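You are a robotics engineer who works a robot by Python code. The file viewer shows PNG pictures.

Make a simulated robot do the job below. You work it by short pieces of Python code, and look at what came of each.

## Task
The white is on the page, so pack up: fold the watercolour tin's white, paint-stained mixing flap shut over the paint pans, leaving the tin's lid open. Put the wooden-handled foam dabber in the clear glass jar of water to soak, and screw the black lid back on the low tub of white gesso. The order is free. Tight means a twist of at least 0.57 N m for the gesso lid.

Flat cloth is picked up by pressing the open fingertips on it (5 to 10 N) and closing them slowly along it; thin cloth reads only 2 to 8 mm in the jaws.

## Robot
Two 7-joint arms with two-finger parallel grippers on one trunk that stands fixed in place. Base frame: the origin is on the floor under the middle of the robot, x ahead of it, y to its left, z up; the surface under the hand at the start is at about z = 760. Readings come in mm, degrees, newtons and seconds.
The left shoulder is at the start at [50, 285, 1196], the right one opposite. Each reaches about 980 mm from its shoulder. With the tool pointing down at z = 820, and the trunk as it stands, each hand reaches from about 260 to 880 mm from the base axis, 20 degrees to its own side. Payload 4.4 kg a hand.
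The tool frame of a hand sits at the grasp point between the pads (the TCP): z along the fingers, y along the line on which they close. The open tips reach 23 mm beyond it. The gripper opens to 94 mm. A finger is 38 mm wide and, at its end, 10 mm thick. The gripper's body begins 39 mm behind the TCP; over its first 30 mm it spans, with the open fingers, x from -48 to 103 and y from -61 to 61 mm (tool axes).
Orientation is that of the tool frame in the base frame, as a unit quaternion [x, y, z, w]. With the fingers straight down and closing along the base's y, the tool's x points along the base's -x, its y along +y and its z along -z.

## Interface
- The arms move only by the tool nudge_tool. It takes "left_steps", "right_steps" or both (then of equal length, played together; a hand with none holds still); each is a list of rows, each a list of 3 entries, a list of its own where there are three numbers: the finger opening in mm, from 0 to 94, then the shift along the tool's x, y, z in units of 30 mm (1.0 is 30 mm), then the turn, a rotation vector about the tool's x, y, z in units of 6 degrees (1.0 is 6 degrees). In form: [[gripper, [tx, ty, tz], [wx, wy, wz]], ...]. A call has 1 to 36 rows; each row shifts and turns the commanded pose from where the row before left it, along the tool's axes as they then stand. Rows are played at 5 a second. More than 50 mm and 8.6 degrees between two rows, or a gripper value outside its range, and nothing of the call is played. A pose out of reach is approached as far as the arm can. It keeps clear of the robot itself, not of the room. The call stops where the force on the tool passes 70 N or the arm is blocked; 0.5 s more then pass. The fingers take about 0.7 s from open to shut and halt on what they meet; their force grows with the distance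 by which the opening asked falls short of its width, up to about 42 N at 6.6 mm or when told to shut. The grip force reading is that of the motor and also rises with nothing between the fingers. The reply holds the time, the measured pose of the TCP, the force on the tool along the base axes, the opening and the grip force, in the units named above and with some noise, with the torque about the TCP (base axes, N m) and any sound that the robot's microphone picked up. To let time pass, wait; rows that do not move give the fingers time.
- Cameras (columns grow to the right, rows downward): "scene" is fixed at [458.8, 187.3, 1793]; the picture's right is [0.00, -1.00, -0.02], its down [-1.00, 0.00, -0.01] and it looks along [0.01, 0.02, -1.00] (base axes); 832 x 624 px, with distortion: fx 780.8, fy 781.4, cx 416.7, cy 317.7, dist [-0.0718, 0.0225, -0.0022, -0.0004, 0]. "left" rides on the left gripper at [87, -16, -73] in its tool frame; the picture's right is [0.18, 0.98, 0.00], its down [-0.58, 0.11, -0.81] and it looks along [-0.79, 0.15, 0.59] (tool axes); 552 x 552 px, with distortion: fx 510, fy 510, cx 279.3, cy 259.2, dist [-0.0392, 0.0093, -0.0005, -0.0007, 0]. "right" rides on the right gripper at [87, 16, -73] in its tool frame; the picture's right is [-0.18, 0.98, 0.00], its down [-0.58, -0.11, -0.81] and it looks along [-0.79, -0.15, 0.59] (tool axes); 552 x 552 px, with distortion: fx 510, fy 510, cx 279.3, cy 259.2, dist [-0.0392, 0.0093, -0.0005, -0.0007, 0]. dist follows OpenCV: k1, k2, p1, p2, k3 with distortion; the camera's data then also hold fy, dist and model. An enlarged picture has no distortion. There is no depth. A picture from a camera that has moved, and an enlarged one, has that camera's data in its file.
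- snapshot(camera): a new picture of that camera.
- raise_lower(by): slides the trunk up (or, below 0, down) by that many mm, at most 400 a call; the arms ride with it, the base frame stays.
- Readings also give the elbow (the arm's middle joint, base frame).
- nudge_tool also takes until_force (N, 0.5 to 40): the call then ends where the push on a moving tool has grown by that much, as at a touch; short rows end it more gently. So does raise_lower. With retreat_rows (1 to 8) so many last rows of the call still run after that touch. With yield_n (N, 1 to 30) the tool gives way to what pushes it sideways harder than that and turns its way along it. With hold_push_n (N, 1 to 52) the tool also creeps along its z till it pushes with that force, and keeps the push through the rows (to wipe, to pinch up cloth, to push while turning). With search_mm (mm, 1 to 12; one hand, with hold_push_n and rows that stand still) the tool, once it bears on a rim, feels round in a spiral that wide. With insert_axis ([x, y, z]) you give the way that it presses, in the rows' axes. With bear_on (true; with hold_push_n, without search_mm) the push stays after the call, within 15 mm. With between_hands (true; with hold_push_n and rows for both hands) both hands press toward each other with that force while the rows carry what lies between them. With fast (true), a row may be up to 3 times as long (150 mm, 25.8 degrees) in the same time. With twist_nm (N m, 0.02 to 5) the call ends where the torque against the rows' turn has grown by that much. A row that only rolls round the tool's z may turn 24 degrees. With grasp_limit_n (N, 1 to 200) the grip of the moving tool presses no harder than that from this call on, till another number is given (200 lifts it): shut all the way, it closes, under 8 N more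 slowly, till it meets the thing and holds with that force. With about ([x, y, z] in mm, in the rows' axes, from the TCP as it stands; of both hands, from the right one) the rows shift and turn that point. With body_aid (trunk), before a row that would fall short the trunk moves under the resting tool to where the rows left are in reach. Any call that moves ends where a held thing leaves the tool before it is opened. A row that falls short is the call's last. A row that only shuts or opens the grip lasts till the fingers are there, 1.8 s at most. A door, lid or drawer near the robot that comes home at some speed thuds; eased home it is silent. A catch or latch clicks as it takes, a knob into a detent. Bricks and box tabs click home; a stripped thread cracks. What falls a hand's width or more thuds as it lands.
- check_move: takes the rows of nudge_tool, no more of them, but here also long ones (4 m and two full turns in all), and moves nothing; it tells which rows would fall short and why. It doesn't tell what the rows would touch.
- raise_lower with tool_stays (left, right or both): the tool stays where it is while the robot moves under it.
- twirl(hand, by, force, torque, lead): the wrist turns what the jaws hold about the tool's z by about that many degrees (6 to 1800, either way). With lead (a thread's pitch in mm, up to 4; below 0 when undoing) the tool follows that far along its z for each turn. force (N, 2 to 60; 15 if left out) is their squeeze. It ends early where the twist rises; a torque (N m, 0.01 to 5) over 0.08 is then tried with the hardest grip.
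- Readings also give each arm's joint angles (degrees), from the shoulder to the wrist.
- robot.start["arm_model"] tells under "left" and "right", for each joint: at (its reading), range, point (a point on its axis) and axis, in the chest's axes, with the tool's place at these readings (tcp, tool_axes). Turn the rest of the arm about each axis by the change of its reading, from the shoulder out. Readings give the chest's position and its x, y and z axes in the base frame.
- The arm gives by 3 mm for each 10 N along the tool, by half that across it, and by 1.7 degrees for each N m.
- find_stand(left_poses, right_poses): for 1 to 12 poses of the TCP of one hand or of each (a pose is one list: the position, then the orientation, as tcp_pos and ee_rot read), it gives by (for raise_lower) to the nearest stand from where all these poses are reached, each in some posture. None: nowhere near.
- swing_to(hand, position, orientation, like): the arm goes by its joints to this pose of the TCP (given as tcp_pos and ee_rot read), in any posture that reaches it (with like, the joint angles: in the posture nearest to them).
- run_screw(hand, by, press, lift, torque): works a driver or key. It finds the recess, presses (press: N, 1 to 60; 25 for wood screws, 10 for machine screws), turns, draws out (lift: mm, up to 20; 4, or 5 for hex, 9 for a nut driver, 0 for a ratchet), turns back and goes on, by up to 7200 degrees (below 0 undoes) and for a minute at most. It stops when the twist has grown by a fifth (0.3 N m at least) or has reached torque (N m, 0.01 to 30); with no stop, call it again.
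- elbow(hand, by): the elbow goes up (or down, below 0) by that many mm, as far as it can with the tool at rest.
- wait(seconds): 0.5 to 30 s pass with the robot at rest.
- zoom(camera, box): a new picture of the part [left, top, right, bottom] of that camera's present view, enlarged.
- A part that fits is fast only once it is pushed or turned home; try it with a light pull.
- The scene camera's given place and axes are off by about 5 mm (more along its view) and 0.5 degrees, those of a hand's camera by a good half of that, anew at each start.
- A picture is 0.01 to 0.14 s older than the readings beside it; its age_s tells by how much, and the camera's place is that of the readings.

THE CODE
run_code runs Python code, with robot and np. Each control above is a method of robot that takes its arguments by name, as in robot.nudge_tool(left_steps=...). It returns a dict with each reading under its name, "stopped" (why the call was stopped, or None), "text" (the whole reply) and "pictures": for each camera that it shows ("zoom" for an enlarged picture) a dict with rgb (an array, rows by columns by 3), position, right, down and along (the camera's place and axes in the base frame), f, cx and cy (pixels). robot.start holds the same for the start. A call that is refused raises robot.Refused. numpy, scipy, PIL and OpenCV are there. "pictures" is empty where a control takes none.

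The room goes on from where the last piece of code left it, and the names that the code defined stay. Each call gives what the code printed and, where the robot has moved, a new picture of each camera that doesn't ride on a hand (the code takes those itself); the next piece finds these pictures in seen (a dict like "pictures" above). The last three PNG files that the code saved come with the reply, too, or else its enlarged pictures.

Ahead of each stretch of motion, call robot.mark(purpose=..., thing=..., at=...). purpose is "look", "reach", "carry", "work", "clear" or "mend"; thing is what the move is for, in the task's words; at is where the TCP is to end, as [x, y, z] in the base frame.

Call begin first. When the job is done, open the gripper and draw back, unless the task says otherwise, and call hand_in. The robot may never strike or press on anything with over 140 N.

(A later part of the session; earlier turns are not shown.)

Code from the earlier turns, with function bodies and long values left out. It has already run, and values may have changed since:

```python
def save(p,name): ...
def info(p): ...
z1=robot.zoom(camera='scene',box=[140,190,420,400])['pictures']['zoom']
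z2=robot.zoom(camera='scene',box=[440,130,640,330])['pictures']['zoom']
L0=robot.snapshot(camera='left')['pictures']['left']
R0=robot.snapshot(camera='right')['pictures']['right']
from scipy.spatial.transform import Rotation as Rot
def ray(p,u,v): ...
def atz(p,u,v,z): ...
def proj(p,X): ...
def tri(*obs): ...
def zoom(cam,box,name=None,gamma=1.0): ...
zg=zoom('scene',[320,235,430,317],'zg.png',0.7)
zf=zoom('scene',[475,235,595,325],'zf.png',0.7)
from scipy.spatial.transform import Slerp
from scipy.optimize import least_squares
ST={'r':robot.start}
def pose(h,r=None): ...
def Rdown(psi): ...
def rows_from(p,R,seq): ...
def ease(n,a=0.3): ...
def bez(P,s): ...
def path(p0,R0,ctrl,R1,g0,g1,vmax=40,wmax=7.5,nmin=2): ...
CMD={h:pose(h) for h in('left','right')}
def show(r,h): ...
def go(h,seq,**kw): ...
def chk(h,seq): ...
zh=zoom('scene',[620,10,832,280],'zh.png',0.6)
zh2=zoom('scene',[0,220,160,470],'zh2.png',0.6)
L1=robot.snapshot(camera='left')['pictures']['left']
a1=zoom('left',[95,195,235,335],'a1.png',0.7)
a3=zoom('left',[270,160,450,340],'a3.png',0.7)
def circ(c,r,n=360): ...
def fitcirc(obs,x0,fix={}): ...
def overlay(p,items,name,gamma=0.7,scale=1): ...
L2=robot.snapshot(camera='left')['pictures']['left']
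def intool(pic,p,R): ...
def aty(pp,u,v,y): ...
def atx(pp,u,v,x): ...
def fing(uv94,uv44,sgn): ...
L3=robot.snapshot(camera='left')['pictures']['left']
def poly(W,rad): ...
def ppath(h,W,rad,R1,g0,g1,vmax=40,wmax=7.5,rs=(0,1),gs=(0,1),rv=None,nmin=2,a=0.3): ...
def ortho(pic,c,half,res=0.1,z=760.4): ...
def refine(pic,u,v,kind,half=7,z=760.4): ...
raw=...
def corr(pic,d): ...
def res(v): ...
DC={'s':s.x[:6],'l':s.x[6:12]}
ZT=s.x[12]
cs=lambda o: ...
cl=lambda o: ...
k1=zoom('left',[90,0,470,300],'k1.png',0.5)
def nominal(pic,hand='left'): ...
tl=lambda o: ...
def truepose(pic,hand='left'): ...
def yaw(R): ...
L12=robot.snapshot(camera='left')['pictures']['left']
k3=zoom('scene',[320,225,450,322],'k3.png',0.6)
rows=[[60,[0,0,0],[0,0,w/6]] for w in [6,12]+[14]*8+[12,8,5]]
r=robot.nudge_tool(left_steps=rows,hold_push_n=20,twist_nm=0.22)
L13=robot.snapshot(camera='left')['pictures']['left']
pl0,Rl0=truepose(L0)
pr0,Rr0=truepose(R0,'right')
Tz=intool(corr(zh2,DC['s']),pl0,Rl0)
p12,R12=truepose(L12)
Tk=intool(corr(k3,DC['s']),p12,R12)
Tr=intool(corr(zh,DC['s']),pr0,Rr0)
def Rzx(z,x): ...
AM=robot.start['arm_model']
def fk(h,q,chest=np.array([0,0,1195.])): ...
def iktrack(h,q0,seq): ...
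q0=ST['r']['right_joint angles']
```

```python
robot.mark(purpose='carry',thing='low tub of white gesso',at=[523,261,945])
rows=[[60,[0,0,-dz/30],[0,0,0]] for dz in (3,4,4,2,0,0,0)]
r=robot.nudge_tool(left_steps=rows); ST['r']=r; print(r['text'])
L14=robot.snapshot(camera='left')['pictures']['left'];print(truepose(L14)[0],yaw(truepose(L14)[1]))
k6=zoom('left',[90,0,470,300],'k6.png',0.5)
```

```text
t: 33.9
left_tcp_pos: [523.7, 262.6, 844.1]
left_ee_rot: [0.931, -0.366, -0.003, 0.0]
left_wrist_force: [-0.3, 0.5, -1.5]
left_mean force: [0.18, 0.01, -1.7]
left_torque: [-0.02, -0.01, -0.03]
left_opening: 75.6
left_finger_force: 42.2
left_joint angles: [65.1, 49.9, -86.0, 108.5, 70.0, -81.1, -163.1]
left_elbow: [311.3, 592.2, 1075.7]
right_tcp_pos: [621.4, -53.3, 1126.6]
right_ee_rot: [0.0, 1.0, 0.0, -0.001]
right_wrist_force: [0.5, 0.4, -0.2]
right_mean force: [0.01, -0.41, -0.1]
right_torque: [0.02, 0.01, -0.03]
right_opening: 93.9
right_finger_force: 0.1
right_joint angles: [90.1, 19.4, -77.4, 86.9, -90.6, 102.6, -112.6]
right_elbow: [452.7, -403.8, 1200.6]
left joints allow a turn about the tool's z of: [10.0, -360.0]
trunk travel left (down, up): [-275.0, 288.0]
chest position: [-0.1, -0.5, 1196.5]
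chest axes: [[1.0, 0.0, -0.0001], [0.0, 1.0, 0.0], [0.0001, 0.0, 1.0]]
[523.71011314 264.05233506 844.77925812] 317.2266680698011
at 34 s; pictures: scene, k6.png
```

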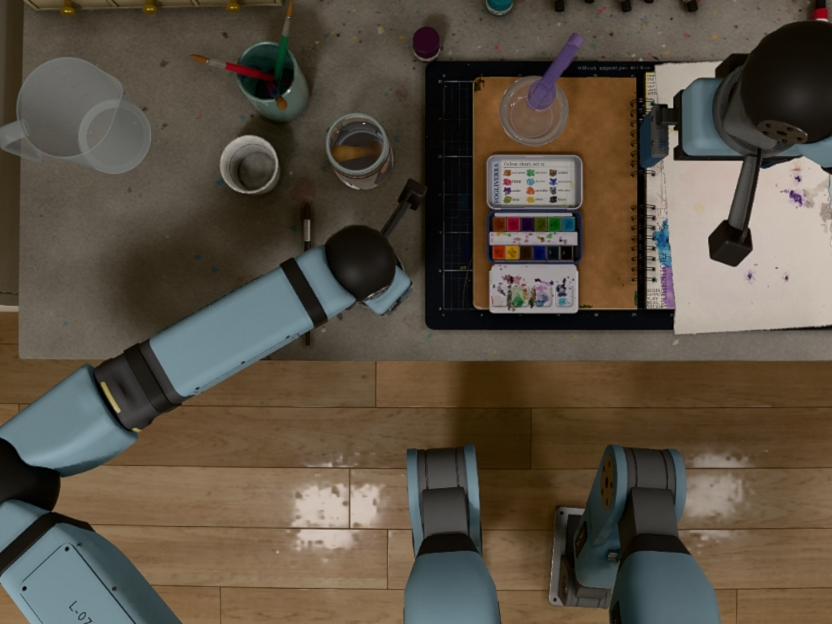

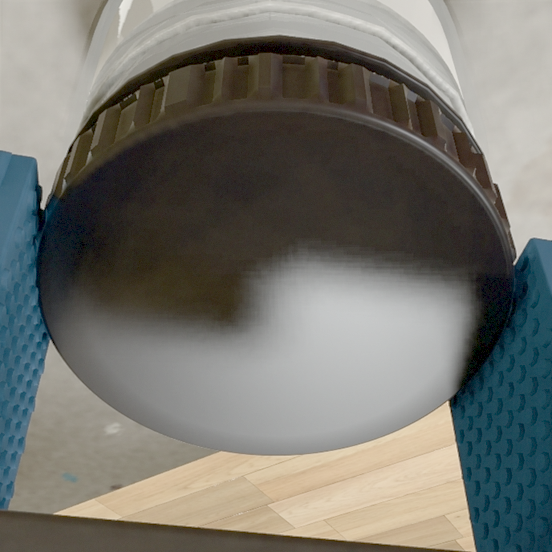

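```python
def resample(h,seq,n):
    p0,R0=CMD[h];g=[seq[0][0]]+[s[0] for s in seq];P=np.array([p0]+[s[1] for s in seq]);Rs=Rot.concatenate([R0]+[s[2] for s in seq])
    t=np.linspace(0,1,len(P));tt=np.linspace(0,1,n+1)[1:];sl=Slerp(t,Rs)
    return [(float(np.interp(x,t,g)),np.array([np.interp(x,t,P[:,i]) for i in range(3)]),sl(x)) for x in tt]
CMD['left']=(np.array([523.7,263.2,844.5]),truepose(L14)[1]); CMD['right']=pose('right')
AX=np.array([523.5,262.0]);az=95;a=np.radians(az);ZR=np.array([np.cos(a),np.sin(a),0]);RT=Rzx(ZR,[0,0,1]);G=np.array([AX[0],AX[1],885.])
seqR=ppath('right',[G-ZR*135+[0,0,12],G-ZR*68],[(200,55)],RT,94,94,rs=(0,0.9),wmax=8.0)
seqL=ppath('left',[[AX[0],AX[1],946]],[],Rdown(57),60,60,rs=(0.03,1),wmax=7.5)
print(len(seqR),len(seqL))
n=len(seqR); seqL=seqL+[seqL[-1]]*(n-len(seqL))
for (g,q,Q),(g2,q2,Q2) in zip(seqL,seqR): print(np.round(q),round(yaw(Q)),np.round(q2),np.round(q2+Q2.apply([98,15,-80])),np.round(q2+Q2.apply([0,0,-162])))
print(robot.check_move(left_steps=rows_from(*CMD['left'],seqL),right_steps=rows_from(*CMD['right'],seqR))['text'])
```

```text
21 18
[524. 263. 846.] 317 [ 621.  -52. 1125.] [ 524.  -37. 1206.] [ 623.  -53. 1287.]
[524. 263. 849.] 318 [ 618.  -47. 1118.] [ 524.  -31. 1203.] [ 625.  -53. 1280.]
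[524. 263. 853.] 323 [ 615.  -39. 1109.] [ 526.  -23. 1199.] [ 629.  -53. 1269.]
[524. 263. 859.] 329 [ 610.  -29. 1096.] [ 528.  -14. 1192.] [ 633.  -54. 1254.]
[524. 263. 866.] 336 [ 604.  -17. 1081.] [ 531.   -4. 1184.] [ 637.  -55. 1235.]
[524. 263. 874.] 344 [ 598.   -4. 1064.] [ 535.    6. 1174.] [ 640.  -56. 1212.]
[524. 263. 881.] 351 [ 592.    9. 1048.] [ 538.   15. 1163.] [ 642.  -58. 1187.]
[524. 263. 888.] 358 [ 586.   22. 1031.] [ 542.   23. 1151.] [ 641.  -59. 1160.]
[524. 263. 895.] 6 [ 579.   36. 1015.] [ 546.   30. 1138.] [ 638.  -59. 1132.]
[524. 263. 902.] 13 [573.  49. 998.] [ 550.   37. 1123.] [ 634.  -59. 1103.]
[524. 262. 910.] 20 [567.  63. 982.] [ 553.   42. 1107.] [ 627.  -57. 1073.]
[524. 262. 917.] 27 [561.  78. 966.] [ 556.   48. 1090.] [ 618.  -54. 1042.]
[524. 262. 924.] 35 [555.  92. 951.] [ 558.   53. 1072.] [ 608.  -49. 1012.]
[524. 262. 931.] 42 [550. 108. 936.] [ 559.   59. 1053.] [595. -41. 981.]
[524. 262. 937.] 48 [544. 123. 921.] [ 559.   65. 1034.] [581. -31. 952.]
[524. 262. 942.] 53 [539. 140. 908.] [ 558.   72. 1014.] [566. -19. 924.]
[524. 262. 945.] 56 [535. 156. 897.] [556.  80. 997.] [551.  -5. 900.]
[524. 262. 946.] 57 [532. 171. 890.] [554.  93. 988.] [546.  10. 890.]
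[524. 262. 946.] 57 [530. 184. 887.] [552. 105. 985.] [544.  22. 887.]
[524. 262. 946.] 57 [530. 192. 885.] [552. 113. 983.] [544.  30. 885.]
[524. 262. 946.] 57 [529. 194. 885.] [551. 116. 983.] [544.  33. 885.]
every row is in reach
at 34 s; pictures: scene
```

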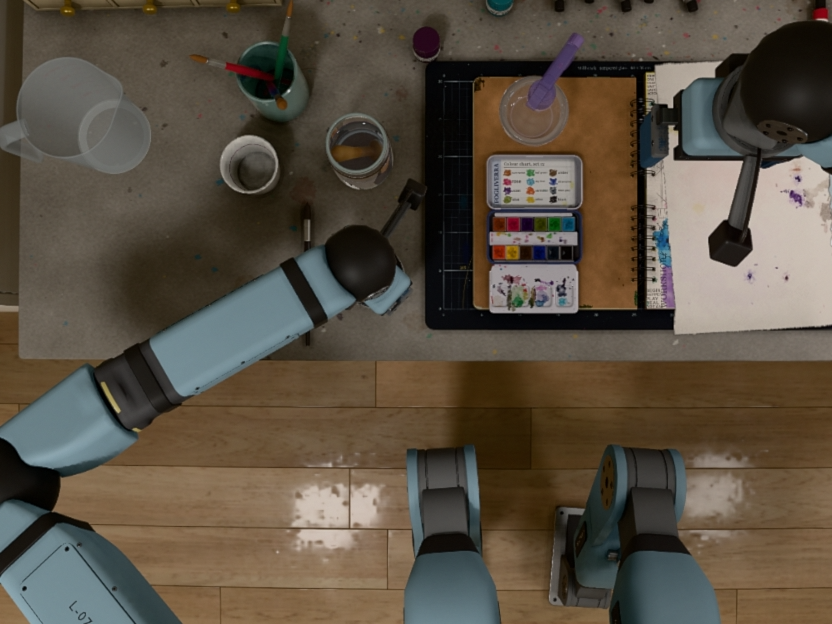

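```python
robot.mark(purpose='reach',thing='low tub of white gesso (to hold it with the right hand)',at=[524,250,885])
def go2(sL,sR,**kw):
    r=robot.nudge_tool(left_steps=rows_from(*CMD['left'],sL),right_steps=rows_from(*CMD['right'],sR),**kw); ST['r']=r
    CMD['left']=(np.array(sL[-1][1],float),sL[-1][2]);CMD['right']=(np.array(sR[-1][1],float),sR[-1][2]);print(r['text']);return r
r=go2(seqL,seqR)
R1p=robot.snapshot(camera='right')['pictures']['right'];save(R1p,'R1.png')
L15=robot.snapshot(camera='left')['pictures']['left'];save(L15,'L15.png')
print(truepose(L15)[0],yaw(truepose(L15)[1]),truepose(R1p,'right')[0],truepose(R1p,'right')[1].as_matrix().round(4))
```

```text
t: 38.6
left_tcp_pos: [524.9, 261.0, 946.1]
left_ee_rot: [0.88, 0.475, 0.0, 0.003]
left_wrist_force: [-0.7, -1.5, -1.3]
left_torque: [0.0, -0.03, 0.04]
left_opening: 75.6
left_finger_force: 42.5
left_joint angles: [65.7, 50.9, -73.1, 113.7, 75.3, -93.6, -63.3]
left_elbow: [307.6, 601.1, 1086.4]
right_tcp_pos: [529.9, 195.1, 882.9]
right_ee_rot: [0.477, 0.522, 0.48, -0.519]
right_wrist_force: [-0.4, 0.5, -0.1]
right_torque: [0.0, -0.01, 0.0]
right_opening: 93.9
right_finger_force: 0.1
right_joint angles: [37.6, 3.6, -60.4, 77.3, -61.8, 38.5, -83.0]
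right_elbow: [311.6, -293.7, 869.2]
left joints allow a turn about the tool's z of: [110.0, -240.0]
right joints allow a turn about the tool's z of: [330.0, -90.0]
trunk travel left (down, up): [-275.0, 288.0]
chest position: [-0.9, 0.2, 1195.3]
chest axes: [[1.0, 0.0, -0.0001], [0.0, 1.0, -0.0002], [0.0001, 0.0002, 1.0]]
[523.47077343 262.49949402 946.22604996] 56.75857297050361 [530.17715267 194.74422084 883.30645462] [[-0.006   0.9964 -0.0849]
 [-0.0019  0.0849  0.9964]
 [ 1.      0.0061  0.0014]]
at 39 s; pictures: scene, R1.png, L15.png
```

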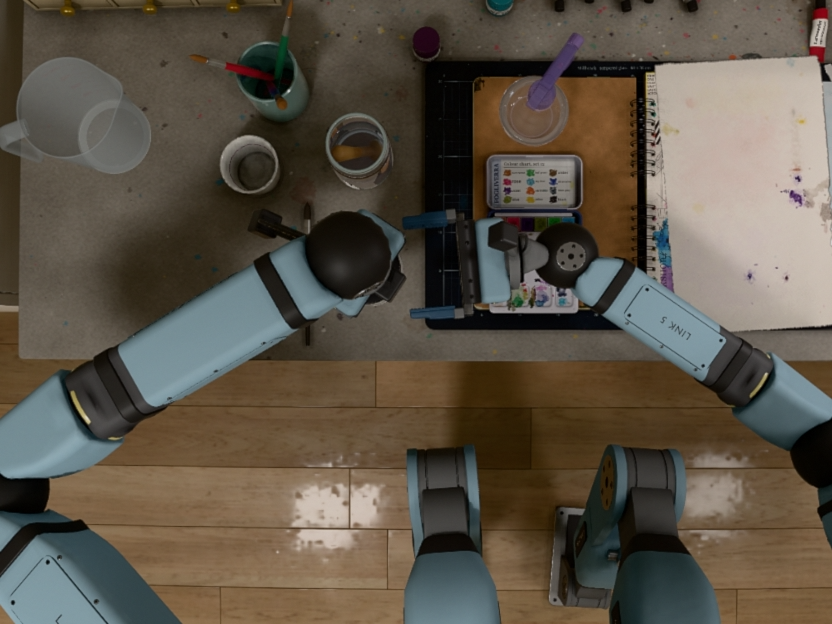

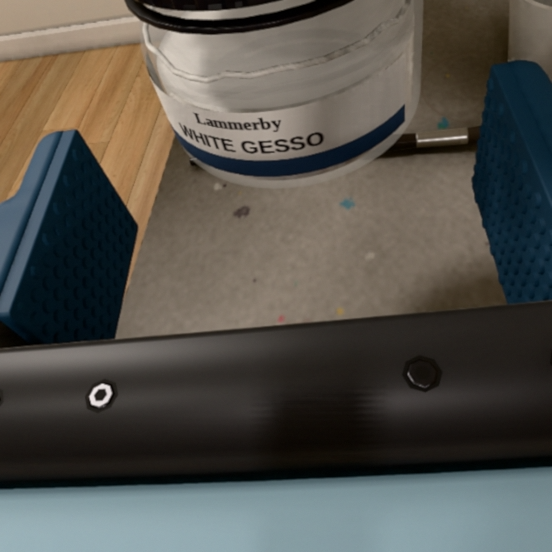

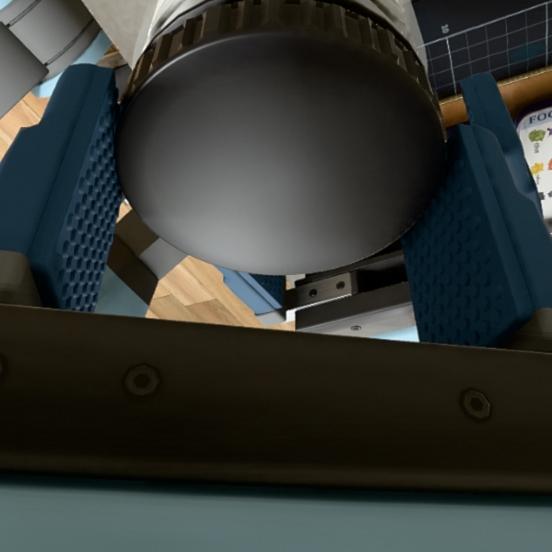

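```python
raw['D']=('b',[('s',z1,592,243),('s',zg,140,276),('l',a1,422,65),('r',R1p,347,203)])
raw['C']=('b',[('s',z1,458,118),('l',a3,118,93),('l',L2,311,302),('r',R1p,443,123)])
raw['E']=('w',[('s',z1,444,430),('l',L1,118,99),('l',L3,71,213),('r',R1p,218,187)])
raw['P']=('y',[('s',z1,761,26),('r',R1p,340,311)])
for k in 'DCEP':
    kind,l=raw[k]
    for cam,pic,u,v in l:
        uv,c=refine(pic,u,v,kind,half=7 if kind=='b' else 5); print(k,cam,np.round(atz(corr(pic,DC.get(cam,np.zeros(6))),*uv,ZT)[:2],1))
TR=nominal(R1p,'right')
print('finger corners',aty(TR,75,130,-47.7),aty(TR,494,65,47.7),aty(TR,138,226,-47.7))
pl,Rl=truepose(L15);axis=pl+Rl.apply([0.5,0,0])
overlay(R1p,[(circ([axis[0],axis[1],pl[2]-81],39.5,120),(255,0,0)),(circ([axis[0],axis[1],pl[2]-31],38.65,120),(0,255,0))],'o.png',0.7,2)
```

```text
D s [532.8 311.2]
D s [532.7 311.1]
D l [533.1 311.1]
D r [535.4 311.9]
C s [590.2 371.8]
C l [590.2 371.8]
C l [589.9 371.2]
C r [592.3 371.6]
E s [448.8 378.3]
E l [448.8 378.7]
E l [449.2 378.3]
E r [458.  331.6]
P s [631.2 235.1]
P r [532.4 244.5]
finger corners [ 16.78193675 -47.7         25.28162753] [21.53196737 47.7        18.38956095] [-21.24769414 -47.7         26.17417104]
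at 39 s; pictures: o.png
```

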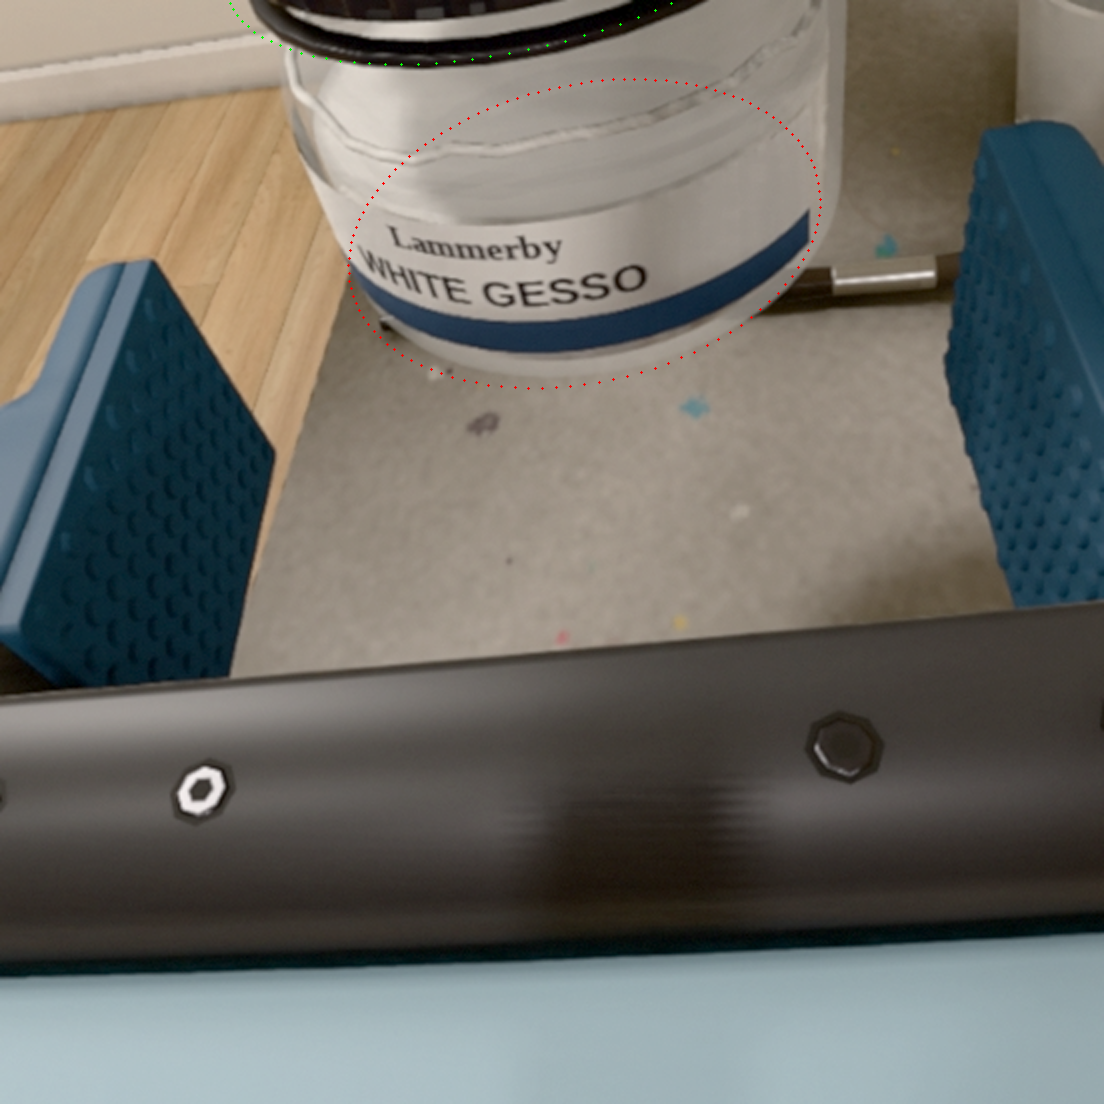

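```python
rows=[[94,[1.5*f/30,-0.6*f/30,56.5*f/30],[0,0,0]] for f in (0.14,0.27,0.27,0.2,0.12)]
r=robot.nudge_tool(right_steps=rows); ST['r']=r; print(r['text'])
R2p=robot.snapshot(camera='right')['pictures']['right'];save(R2p,'R2.png')
L16=robot.snapshot(camera='left')['pictures']['left']
pl,Rl=truepose(L16);axis=pl+Rl.apply([0.5,0,0]);pr,Rr=truepose(R2p,'right')
print('axis in right tool',Rr.inv().apply(axis-pr),'left z in right tool',Rr.inv().apply(Rl.apply([0,0,1])))
m1=zoom('scene',[290,180,530,360],'m1.png',0.6)
```

```text
t: 40.0
left_tcp_pos: [524.9, 260.9, 946.2]
left_ee_rot: [0.88, 0.475, -0.001, 0.002]
left_wrist_force: [-0.4, -0.3, -1.4]
left_torque: [-0.05, 0.03, -0.02]
left_opening: 75.6
left_finger_force: 42.0
left_joint angles: [65.7, 50.9, -73.1, 113.7, 75.3, -93.6, -63.3]
left_elbow: [307.6, 601.1, 1086.4]
right_tcp_pos: [524.4, 250.5, 884.8]
right_ee_rot: [0.477, 0.522, 0.48, -0.519]
right_wrist_force: [-0.6, -0.7, 0.0]
right_torque: [-0.02, -0.01, -0.04]
right_opening: 93.9
right_finger_force: 0.0
right_joint angles: [38.7, -3.0, -61.7, 71.4, -63.0, 36.7, -83.9]
right_elbow: [319.7, -247.2, 876.6]
right joints allow a turn about the tool's z of: [330.0, -90.0]
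trunk travel left (down, up): [-275.0, 288.0]
chest position: [-0.9, 0.1, 1195.3]
chest axes: [[1.0, 0.0, -0.0001], [0.0, 1.0, 0.0001], [0.0001, -0.0001, 1.0]]
axis in right tool [61.25417622  0.22686405 11.77032333] left z in right tool [-0.99998284 -0.00229254 -0.00539167]
at 40 s; pictures: scene, R2.png, m1.png
```

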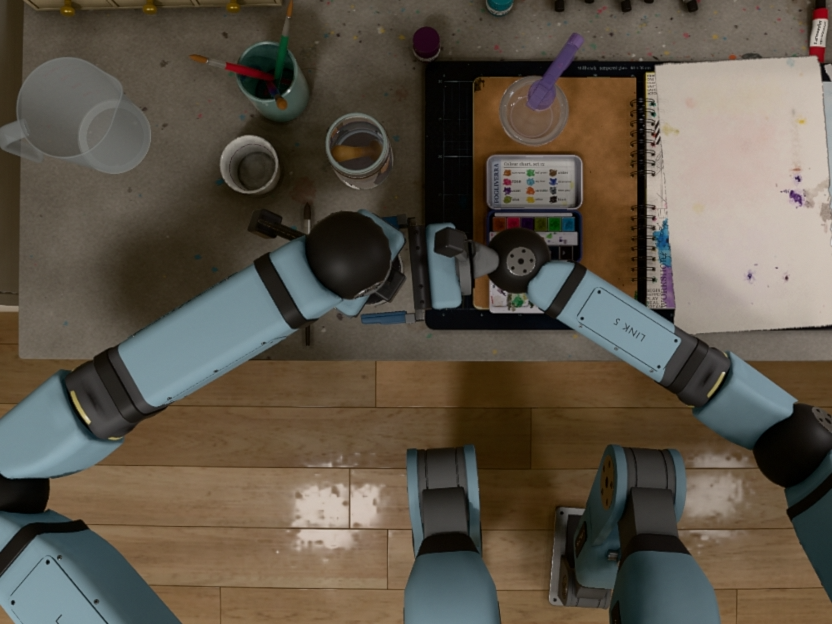

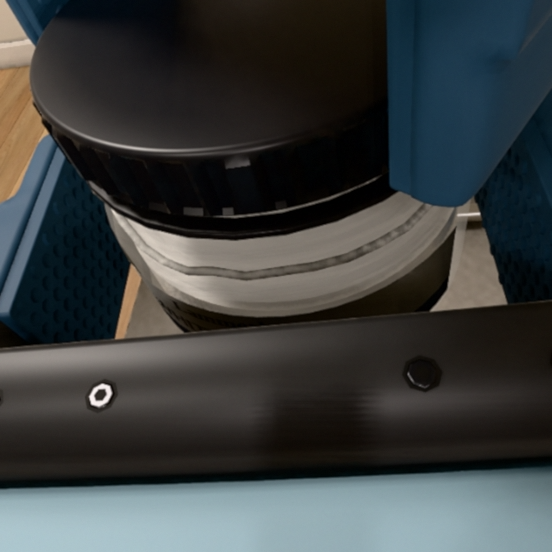

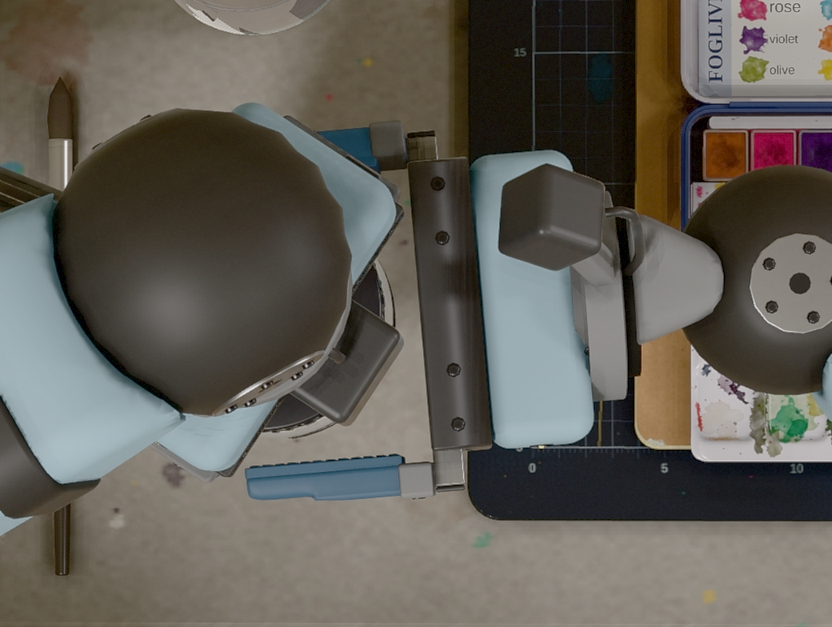

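```python
robot.mark(purpose='work',thing='black lid on the gesso tub',at=[524,262,945])
z3_=[0,0,0]
r=robot.nudge_tool(right_steps=[[84,z3_,z3_],[0,z3_,z3_],[0,z3_,z3_],[0,z3_,z3_]],grasp_limit_n=32); ST['r']=r; print(r['text'])
R3p=robot.snapshot(camera='right')['pictures']['right'];save(R3p,'R3.png')
```

```text
t: 41.3
left_tcp_pos: [523.4, 260.9, 946.1]
left_ee_rot: [0.88, 0.475, -0.002, 0.001]
left_wrist_force: [-3.4, -0.3, 0.4]
left_mean force: [-1.31, -0.24, -1.08]
left_torque: [-0.04, 0.14, -0.05]
left_opening: 75.6
left_finger_force: 42.1
left_joint angles: [65.7, 50.9, -73.0, 113.7, 75.6, -93.7, -63.3]
left_elbow: [307.6, 601.1, 1086.4]
right_tcp_pos: [524.6, 252.8, 883.9]
right_ee_rot: [0.477, 0.522, 0.479, -0.52]
right_wrist_force: [3.4, -0.2, -0.4]
right_mean force: [1.2, 0.26, 0.05]
right_torque: [-0.03, 0.07, -0.03]
right_opening: 77.8
right_finger_force: 29.3
right_joint angles: [38.8, -3.0, -61.7, 71.4, -63.0, 36.6, -83.7]
right_elbow: [319.7, -247.2, 876.6]
right joints allow a turn about the tool's z of: [330.0, -90.0]
trunk travel left (down, up): [-275.0, 288.0]
chest position: [-0.9, 0.1, 1195.3]
chest axes: [[1.0, 0.0, -0.0001], [0.0, 1.0, 0.0], [0.0001, 0.0, 1.0]]
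at 41 s; pictures: scene, R3.png
```

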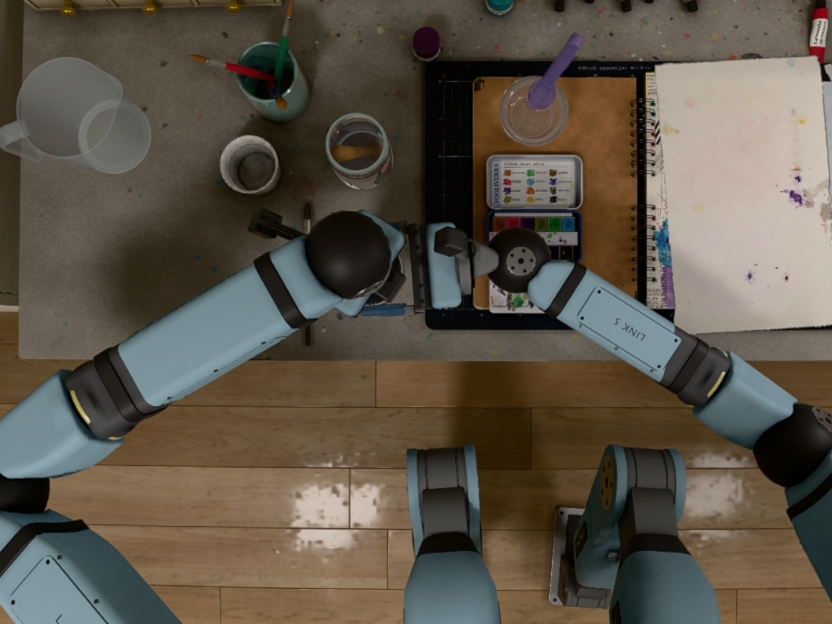

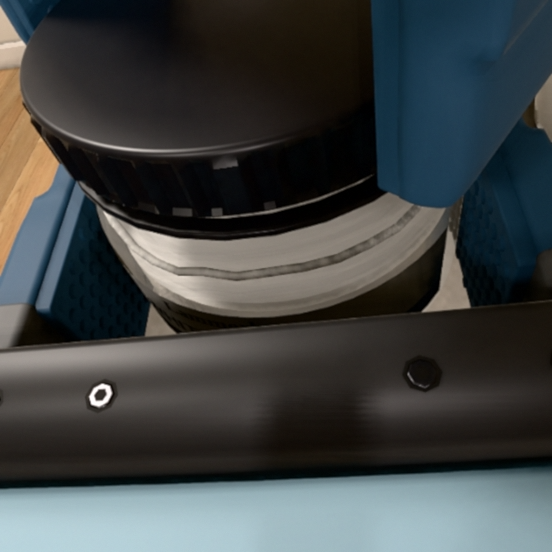

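```python
rows=[[60,[0,0,0.029/30],[0,0,3/6]]]*30
r=robot.nudge_tool(left_steps=rows,twist_nm=0.7); ST['r']=r; print(r['text'])
R4p=robot.snapshot(camera='right')['pictures']['right'];save(R4p,'R4.png')
L17=robot.snapshot(camera='left')['pictures']['left'];print(truepose(L17)[0],yaw(truepose(L17)[1]))
k7=zoom('left',[90,0,470,300],'k7.png',0.5)
```

```text
t: 43.5
left_tcp_pos: [523.7, 261.2, 945.4]
left_ee_rot: [0.92, 0.392, -0.002, 0.003]
left_wrist_force: [0.1, 0.5, -1.8]
left_torque: [0.05, 0.05, 0.02]
left_opening: 75.6
left_finger_force: 41.9
left_joint angles: [66.1, 50.9, -73.5, 113.6, 75.6, -93.4, -73.8]
left_elbow: [304.0, 596.6, 1088.2]
right_tcp_pos: [524.9, 251.6, 885.0]
right_ee_rot: [0.482, 0.517, 0.485, -0.514]
right_wrist_force: [1.2, -0.4, 0.3]
right_torque: [0.03, 0.02, -0.06]
right_opening: 77.8
right_finger_force: 28.9
right_joint angles: [38.5, -2.8, -61.8, 71.9, -63.5, 35.1, -83.4]
right_elbow: [319.2, -245.2, 875.9]
left joints allow a turn about the tool's z of: [100.0, -250.0]
trunk travel left (down, up): [-275.0, 289.0]
chest position: [-0.8, 0.2, 1195.3]
chest axes: [[1.0, 0.0, -0.0002], [0.0, 1.0, -0.0001], [0.0002, 0.0001, 1.0]]
stopped in row 5 (left hand): the torque grew by the amount asked; the commanded pose is now the measured one
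[522.9789594  263.20722029 945.76833046] 46.18621438635849
at 43 s; pictures: scene, R4.png, k7.png
```

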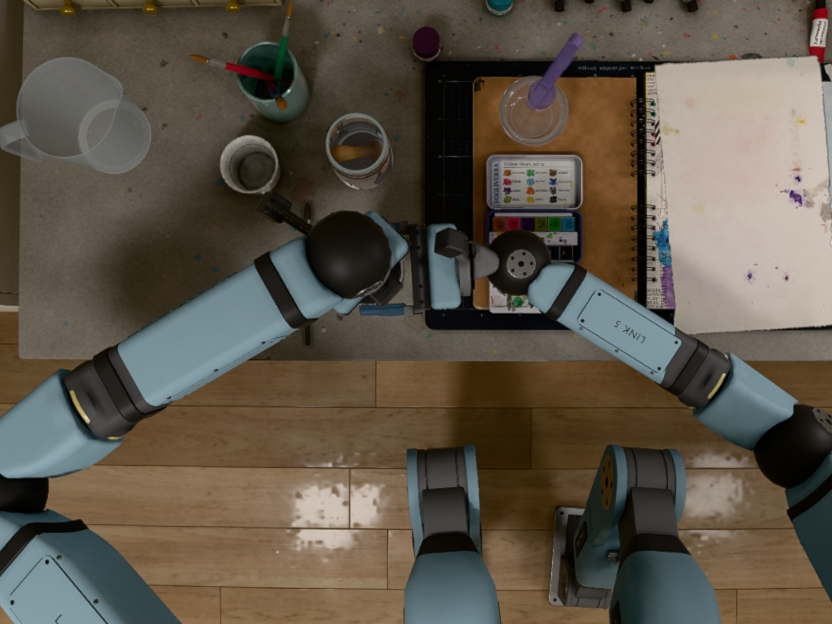

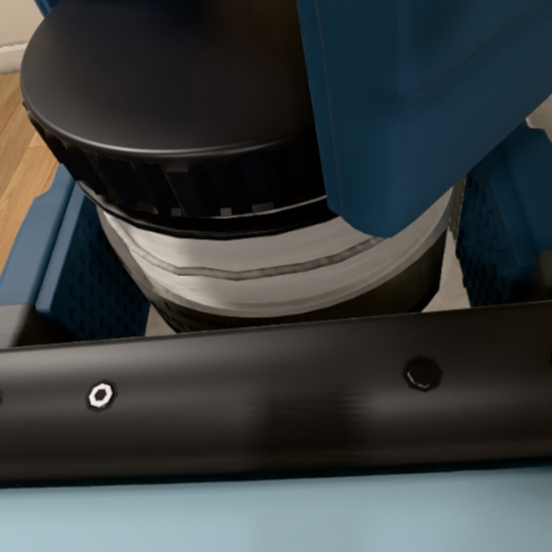

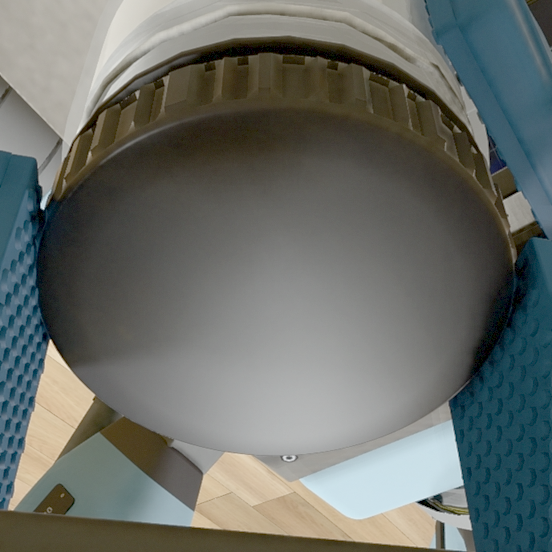

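```python
rows=[[60,z3_,[0,0,w/6]] for w in (1.2,1.2,0.8,0,0,0)]
r=robot.nudge_tool(left_steps=rows,twist_nm=0.92); ST['r']=r; print(r['text'])
L18=robot.snapshot(camera='left')['pictures']['left'];print(truepose(L18)[0],yaw(truepose(L18)[1]))
q=robot.snapshot(camera='right'); R5p=q['pictures']['right'];save(R5p,'R5.png');print(q.get('left_torque'),q.get('right_torque'))
```

```text
t: 45.6
left_tcp_pos: [524.0, 261.6, 945.3]
left_ee_rot: [0.926, 0.377, 0.0, 0.003]
left_wrist_force: [1.1, 0.1, -3.1]
left_mean force: [0.78, -0.51, -2.54]
left_torque: [0.0, -0.07, 0.74]
left_opening: 75.6
left_finger_force: 42.3
left_joint angles: [66.1, 51.0, -73.6, 113.6, 75.6, -93.3, -75.8]
left_elbow: [304.0, 596.6, 1088.2]
right_tcp_pos: [525.0, 251.9, 884.9]
right_ee_rot: [0.488, 0.512, 0.491, -0.508]
right_wrist_force: [-1.1, 0.5, 1.2]
right_mean force: [-0.51, 0.72, 1.34]
right_torque: [-0.03, 0.06, -0.76]
right_opening: 77.8
right_finger_force: 29.2
right_joint angles: [38.3, -2.6, -62.1, 72.5, -64.2, 33.5, -82.9]
right_elbow: [316.6, -250.3, 871.3]
left joints allow a turn about the tool's z of: [90.0, -250.0]
trunk travel left (down, up): [-275.0, 289.0]
chest position: [-0.9, 0.2, 1195.3]
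chest axes: [[1.0, 0.0, -0.0001], [0.0, 1.0, -0.0001], [0.0001, 0.0001, 1.0]]
[523.39011801 262.53312761 946.43556644] 44.127642761263495
None None
at 46 s; pictures: scene, R5.png
```

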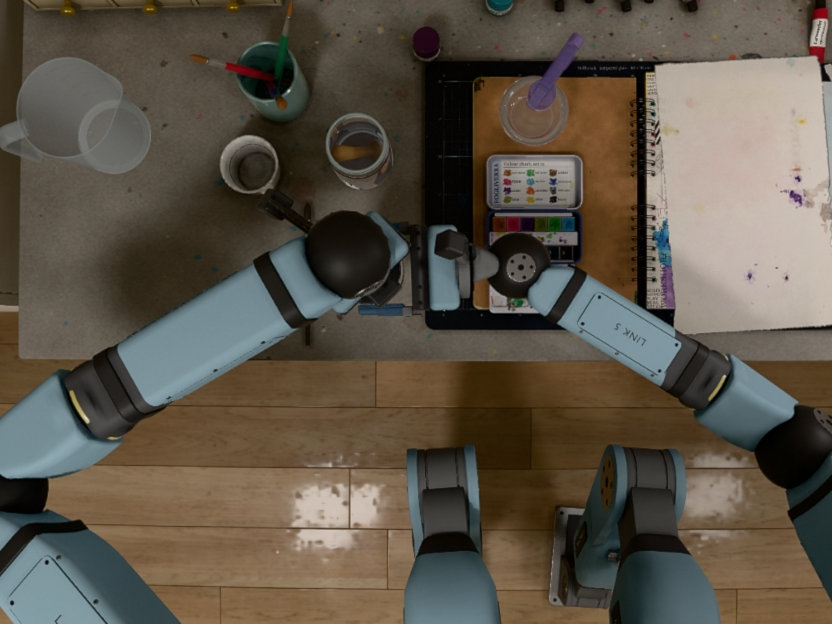

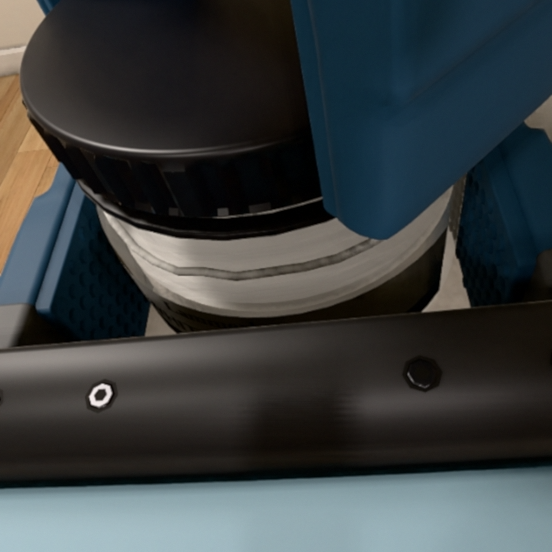

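```python
def atcyl(pic,u,v,c,rad):
    o,d=ray(pic,u,v);oc=o[:2]-np.array(c[:2]);A=d[:2]@d[:2];B=2*oc@d[:2];C=oc@oc-rad**2
    t=(-B-np.sqrt(max(B*B-4*A*C,0)))/(2*A);X=o+t*d;return round(np.degrees(np.arctan2(X[1]-c[1],X[0]-c[0]))%360),round(X[2])
DC['r']=np.array([2.2,0,0,0,0,0.])
Rc=corr(R1p,DC['r'])
for n,uv in dict(right_end=(404,115),W=(181,130),O=(323,140),L=(196,118),y=(281,124)).items(): print(n,atcyl(Rc,*uv,[523.8,262.9],39.6))
for uv in[(583,152),(400,561),(652,330),(620,445),(560,512)]:
    X=atz(corr(zg,DC['s']),*uv,780);print(uv,round(np.degrees(np.arctan2(X[1]-261.1,X[0]-523.2))%360))
print('a1 stripe',atcyl(corr(a1,DC['l']),79,165,[523.2,261.1],39.8))
print('k1 text',[atcyl(corr(k1,DC['l']),*uv,[522.5,262.5],39.6) for uv in[(438,8),(462,50)]])
ringk7=(k7,[(100,108),(150,68),(215,45),(272,39),(335,44),(400,65),(450,104)])
print('ring in tool',fitcirc([tl(ringk7)],[0,0,30,38.3],fix={'r':38.65}))
zfc=corr(zf,DC['s']);z2c=corr(z2,DC['s'])
for z in (775,785,795):
    print(z,[np.round(atz(zfc,*uv,z)[:2],1).tolist() for uv in[(100,520),(713,520),(400,540),(273,201),(545,202)]],[np.round(atz(z2c,*uv,z)[:2],1).tolist() for uv in[(397,251),(397,80)]])
print('mat 5cm grid',np.linalg.norm(atz(z2c,113,86,765)-atz(z2c,113,559,765)))
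```

```text
right_end (356, 860)
W (237, 886)
O (295, 880)
L (249, 892)
y (281, 889)
(583, 152) 316
(400, 561) 176
(652, 330) 269
(620, 445) 240
(560, 512) 218
a1 stripe (183, 771)
k1 text [(258, 784), (245, 785)]
ring in tool (array([ 0.46,  0.38, 28.24, 38.65]), 0.14)
775 [[481.5, 112.1], [481.6, -3.4], [477.8, 55.5], [541.8, 79.4], [541.7, 28.2]] [[612.7, 53.1], [684.5, 53.1]]
785 [[481.2, 112.8], [481.4, -1.6], [477.6, 56.8], [541.0, 80.5], [540.9, 29.7]] [[611.2, 54.4], [682.3, 54.4]]
795 [[481.0, 113.6], [481.2, 0.3], [477.4, 58.1], [540.2, 81.6], [540.1, 31.3]] [[609.7, 55.7], [680.1, 55.7]]
mat 5cm grid 200.74524372751273
at 46 s; pictures: none, as the robot has not moved
```

```python
robot.mark(purpose='clear',thing='low tub of white gesso',at=[531,172,890])
rows=[[94,z3_,z3_],[94,z3_,z3_]]+[[94,[5*f/30,0,-80*f/30],z3_] for f in (0.1,0.22,0.28,0.26,0.14)]
r=robot.nudge_tool(right_steps=rows,grasp_limit_n=200); ST['r']=r; show(r,'right'); print(r['left_torque'],r['left_wrist_force'],r['left_opening'])
L19=robot.snapshot(camera='left')['pictures']['left'];CMD['left']=truepose(L19);print(CMD['left'][0],yaw(CMD['left'][1]))
assert r['stopped'] is None and r['right_opening']>90
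robot.mark(purpose='carry',thing='low tub of white gesso',at=[523,261,841])
seq=ppath('left',[[522.9,261.2,848]],[],Rdown(6),60,60,vmax=22,rs=(0,0.95))
r=go('left',seq)
R6p=robot.snapshot(camera='right')['pictures']['right'];save(R6p,'R6.png')
L20=robot.snapshot(camera='left')['pictures']['left'];print(truepose(L20)[0],yaw(truepose(L20)[1]))
```

```text
t 47.7 stopped None
  right tcp_pos [530.0, 170.9, 888.7]
  right ee_rot [0.483, 0.517, 0.486, -0.513]
  right wrist_force [-1.0, 0.5, 0.6]
  right torque [-0.02, 0.0, 0.03]
  right opening 93.6
  right finger_force 0.1
  right joint angles [37.2, 7.0, -60.1, 81.3, -62.3, 37.2, -81.2]
  right elbow [312.9, -319.4, 869.6]
  chest [-0.9, 0.1, 1195.3]
[-0.01, -0.01, -0.01] [0.1, -0.4, -1.7] 75.6
[523.27494997 262.60793085 946.23267677] 43.30333573090634
t 49.4 stopped None
  left tcp_pos [524.3, 259.7, 848.0]
  left ee_rot [0.998, 0.056, 0.001, -0.002]
  left wrist_force [0.4, 0.0, -0.6]
  left torque [0.0, 0.01, -0.02]
  left opening 75.6
  left finger_force 41.9
  left joint angles [61.1, 49.4, -80.6, 108.9, 68.1, -84.1, -114.5]
  left elbow [301.9, 592.4, 1059.2]
  chest [-0.8, 0.2, 1195.3]
[524.09529926 262.25263267 847.78601517] 6.478220051682966
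at 49 s; pictures: scene, R6.png
```

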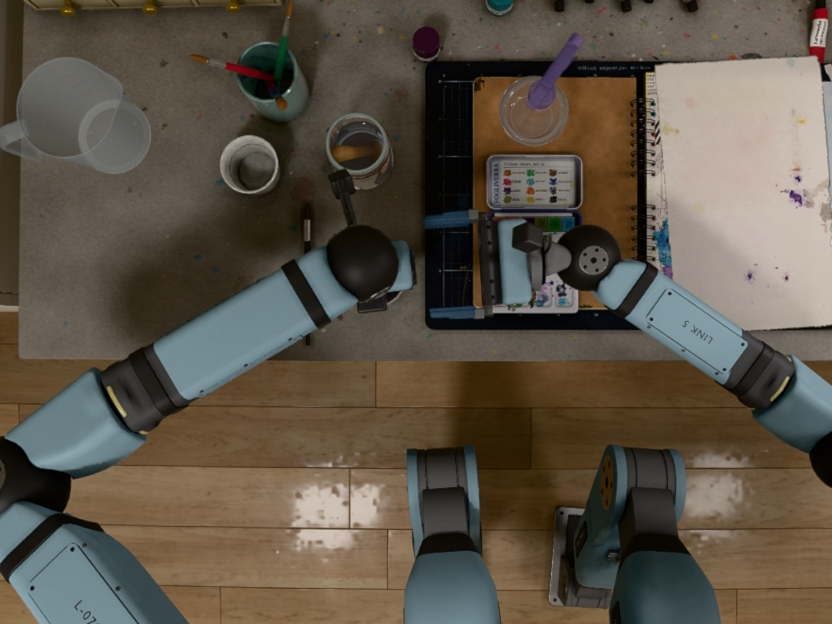

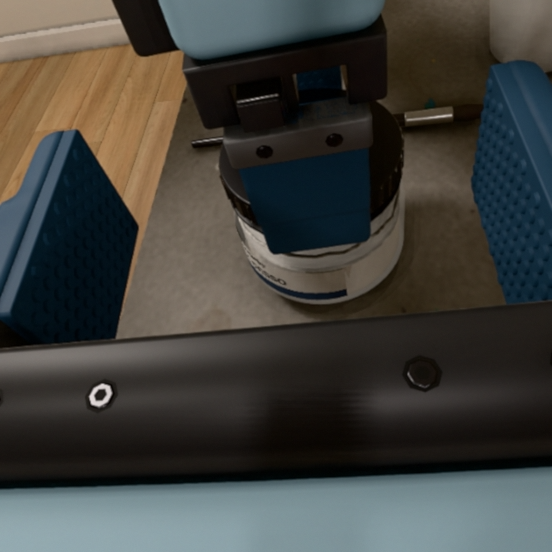

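```python
rows=[[60,[0,0,dz/30],z3_] for dz in (3,2,1.5,1.5,1.5,1.5)]
r=robot.nudge_tool(left_steps=rows,until_force=3); ST['r']=r; show(r,'left')
L21=robot.snapshot(camera='left')['pictures']['left'];CMD['left']=truepose(L21);print(CMD['left'][0],yaw(CMD['left'][1]))
assert r['stopped'] is not None and CMD['left'][0][2]<843.5
robot.mark(purpose='clear',thing='black lid on the gesso tub',at=[470,440,1000])
p,R=CMD['left']
seq=[(94,p,R),(94,p,R)]+ppath('left',[[p[0],p[1],935],[470,440,1000]],[(55,80)],Rdown(40),94,94,vmax=36,rs=(0.15,1))
r=go('left',seq)
n1=zoom('scene',[320,235,430,317],'n1.png',0.6)
R7p=robot.snapshot(camera='right')['pictures']['right']
n2=zoom('right',[200,70,440,310],'n2.png',0.6)
```

```text
t 51.1 stopped stopped in row 6 (left hand): the force on the tool changed by as much as was asked; the commanded pose now lies on the row's line, as far along as the tool got
  left tcp_pos [524.6, 259.3, 841.6]
  left ee_rot [0.998, 0.056, 0.001, -0.002]
  left wrist_force [-0.1, -0.5, -0.4]
  left torque [0.04, 0.01, -0.02]
  left opening 75.6
  left finger_force 41.8
  left joint angles [60.6, 49.1, -80.8, 108.4, 67.5, -83.6, -114.5]
  left elbow [303.3, 589.6, 1054.6]
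  chest [-1.1, 0.0, 1195.3]
[524.57889129 259.65568934 841.0344003 ] 6.4283687290552445
t 54.1 stopped None
  left tcp_pos [468.4, 440.9, 998.2]
  left ee_rot [0.941, 0.339, -0.001, 0.002]
  left wrist_force [-0.3, -0.2, -0.1]
  left torque [0.01, 0.0, -0.02]
  left opening 93.7
  left finger_force 0.1
  left joint angles [65.1, 77.1, -67.4, 119.5, 84.5, -91.0, -99.1]
  left elbow [154.5, 689.1, 1154.7]
  chest [-1.1, 0.1, 1195.3]
at 54 s; pictures: scene, n1.png, n2.png
```

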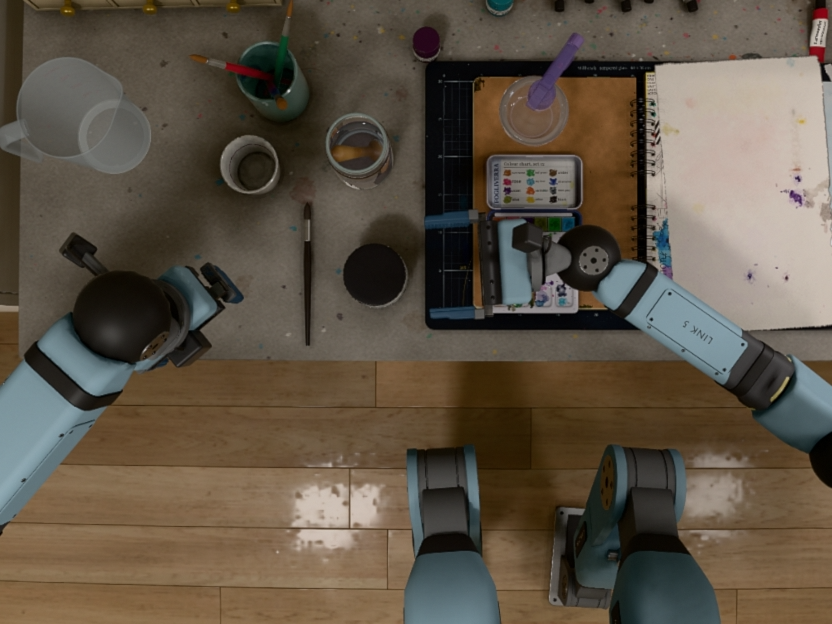

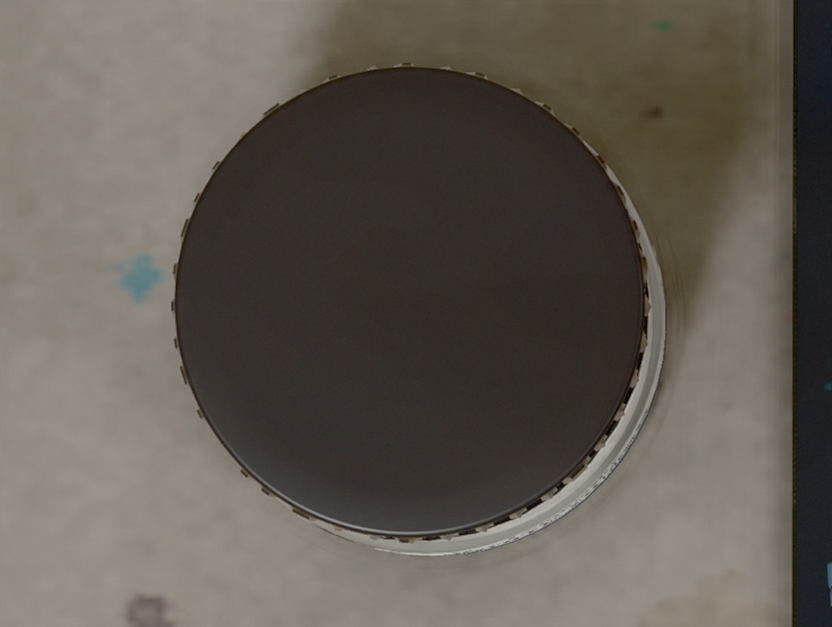

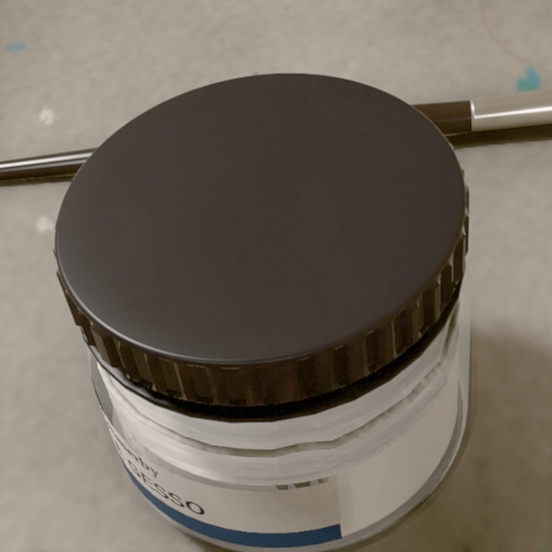

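```python
CMD['right']=truepose(R7p,'right')
def Rfl(al):
    a=np.radians(al); return Rzx([np.sin(a),0,-np.cos(a)],[0,1,0])
YF=56.5
seq=ppath('right',[[455,75,885],[443,YF,835]],[(70,45)],Rfl(52),94,34,vmax=30,rs=(0,0.92),gs=(0.2,0.9))
o=iktrack('right',ST['r']['right_joint angles'],seq)
for (g,q,Q),x in zip(seq,o): print(round(g),np.round(q),'box',np.round(q+Q.apply([-48,0,-58])),'cube',np.round(q+Q.apply([98,15,-80])),np.round(x[0]),np.round(x[2]))
later=[(30,np.array([465,YF,800.]),Rfl(52)),(24,np.array([520,YF,850.]),Rfl(20)),(20,np.array([590,YF,815.]),Rfl(0))]
chk('right',seq+later);
```

```text
94 [530. 170. 889.] box [534. 111. 842.] cube [548.  93. 989.] [ 38.   7. -61.  82. -63.  36. -80.] [ 314. -322.  870.]
94 [527. 167. 889.] box [531. 106. 845.] cube [541.  93. 992.] [ 39.   9. -63.  84. -66.  33. -77.] [ 320. -334.  876.]
94 [523. 161. 889.] box [525.  97. 849.] cube [530.  94. 997.] [ 42.  12. -68.  87. -72.  28. -70.] [ 333. -353.  891.]
94 [517. 154. 889.] box [518.  87. 854.] cube [ 517.   96. 1002.] [ 46.  15. -74.  91. -83.  23. -57.] [ 351. -373.  915.]
94 [510. 145. 888.] box [510.  75. 860.] cube [ 502.  100. 1007.] [  45.   16.  -72.   96. -106.   26.  -38.] [ 345. -380.  911.]
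88 [504. 137. 888.] box [500.  64. 867.] cube [ 486.  104. 1010.] [  42.   16.  -69.  100. -123.   33.  -27.] [ 331. -380.  897.]
83 [497. 128. 887.] box [490.  54. 874.] cube [ 471.  109. 1011.] [  40.   15.  -68.  103. -136.   41.  -20.] [ 321. -379.  888.]
77 [490. 119. 887.] box [480.  45. 881.] cube [ 457.  115. 1009.] [  39.   15.  -67.  106. -145.   48.  -15.] [ 316. -378.  883.]
71 [483. 110. 885.] box [469.  36. 887.] cube [ 443.  121. 1006.] [  39.   15.  -68.  109. -153.   55.  -12.] [ 313. -376.  880.]
65 [476. 102. 883.] box [458.  29. 891.] cube [431. 127. 999.] [  39.   15.  -70.  111. -160.   62.  -10.] [ 313. -373.  879.]
60 [470.  93. 880.] box [447.  23. 894.] cube [420. 133. 990.] [  49.   16.  -81.  112. -164.   67.    3.] [ 361. -385.  931.]
54 [464.  85. 875.] box [436.  18. 896.] cube [411. 139. 978.] [  63.   15.  -97.  113. -164.   71.   17.] [ 415. -378. 1008.]
48 [458.  77. 870.] box [425.  15. 895.] cube [403. 145. 963.] [  68.   13. -103.  113. -164.   78.   22.] [ 433. -359. 1038.]
42 [453.  71. 863.] box [415.  12. 893.] cube [397. 150. 945.] [  70.   10. -107.  113. -164.   86.   24.] [ 441. -339. 1050.]
37 [449.  65. 855.] box [407.  12. 888.] cube [394. 155. 926.] [  71.    7. -110.  112. -164.   92.   25.] [ 444. -320. 1053.]
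34 [446.  61. 847.] box [400.  13. 883.] cube [392. 159. 908.] [  71.    5. -112.  110. -164.   98.   25.] [ 445. -304. 1052.]
34 [444.  59. 841.] box [399.  11. 876.] cube [391. 157. 902.] [  71.    5. -113.  110. -164.   97.   26.] [ 446. -303. 1053.]
34 [443.  57. 836.] box [398.   9. 872.] cube [390. 155. 897.] [  72.    5. -114.  110. -164.   97.   27.] [ 446. -303. 1054.]
34 [443.  57. 835.] box [397.   9. 871.] cube [389. 155. 896.] [  72.    5. -114.  110. -164.   97.   27.] [ 446. -303. 1054.]
every row is in reach
at 54 s; pictures: scene
```

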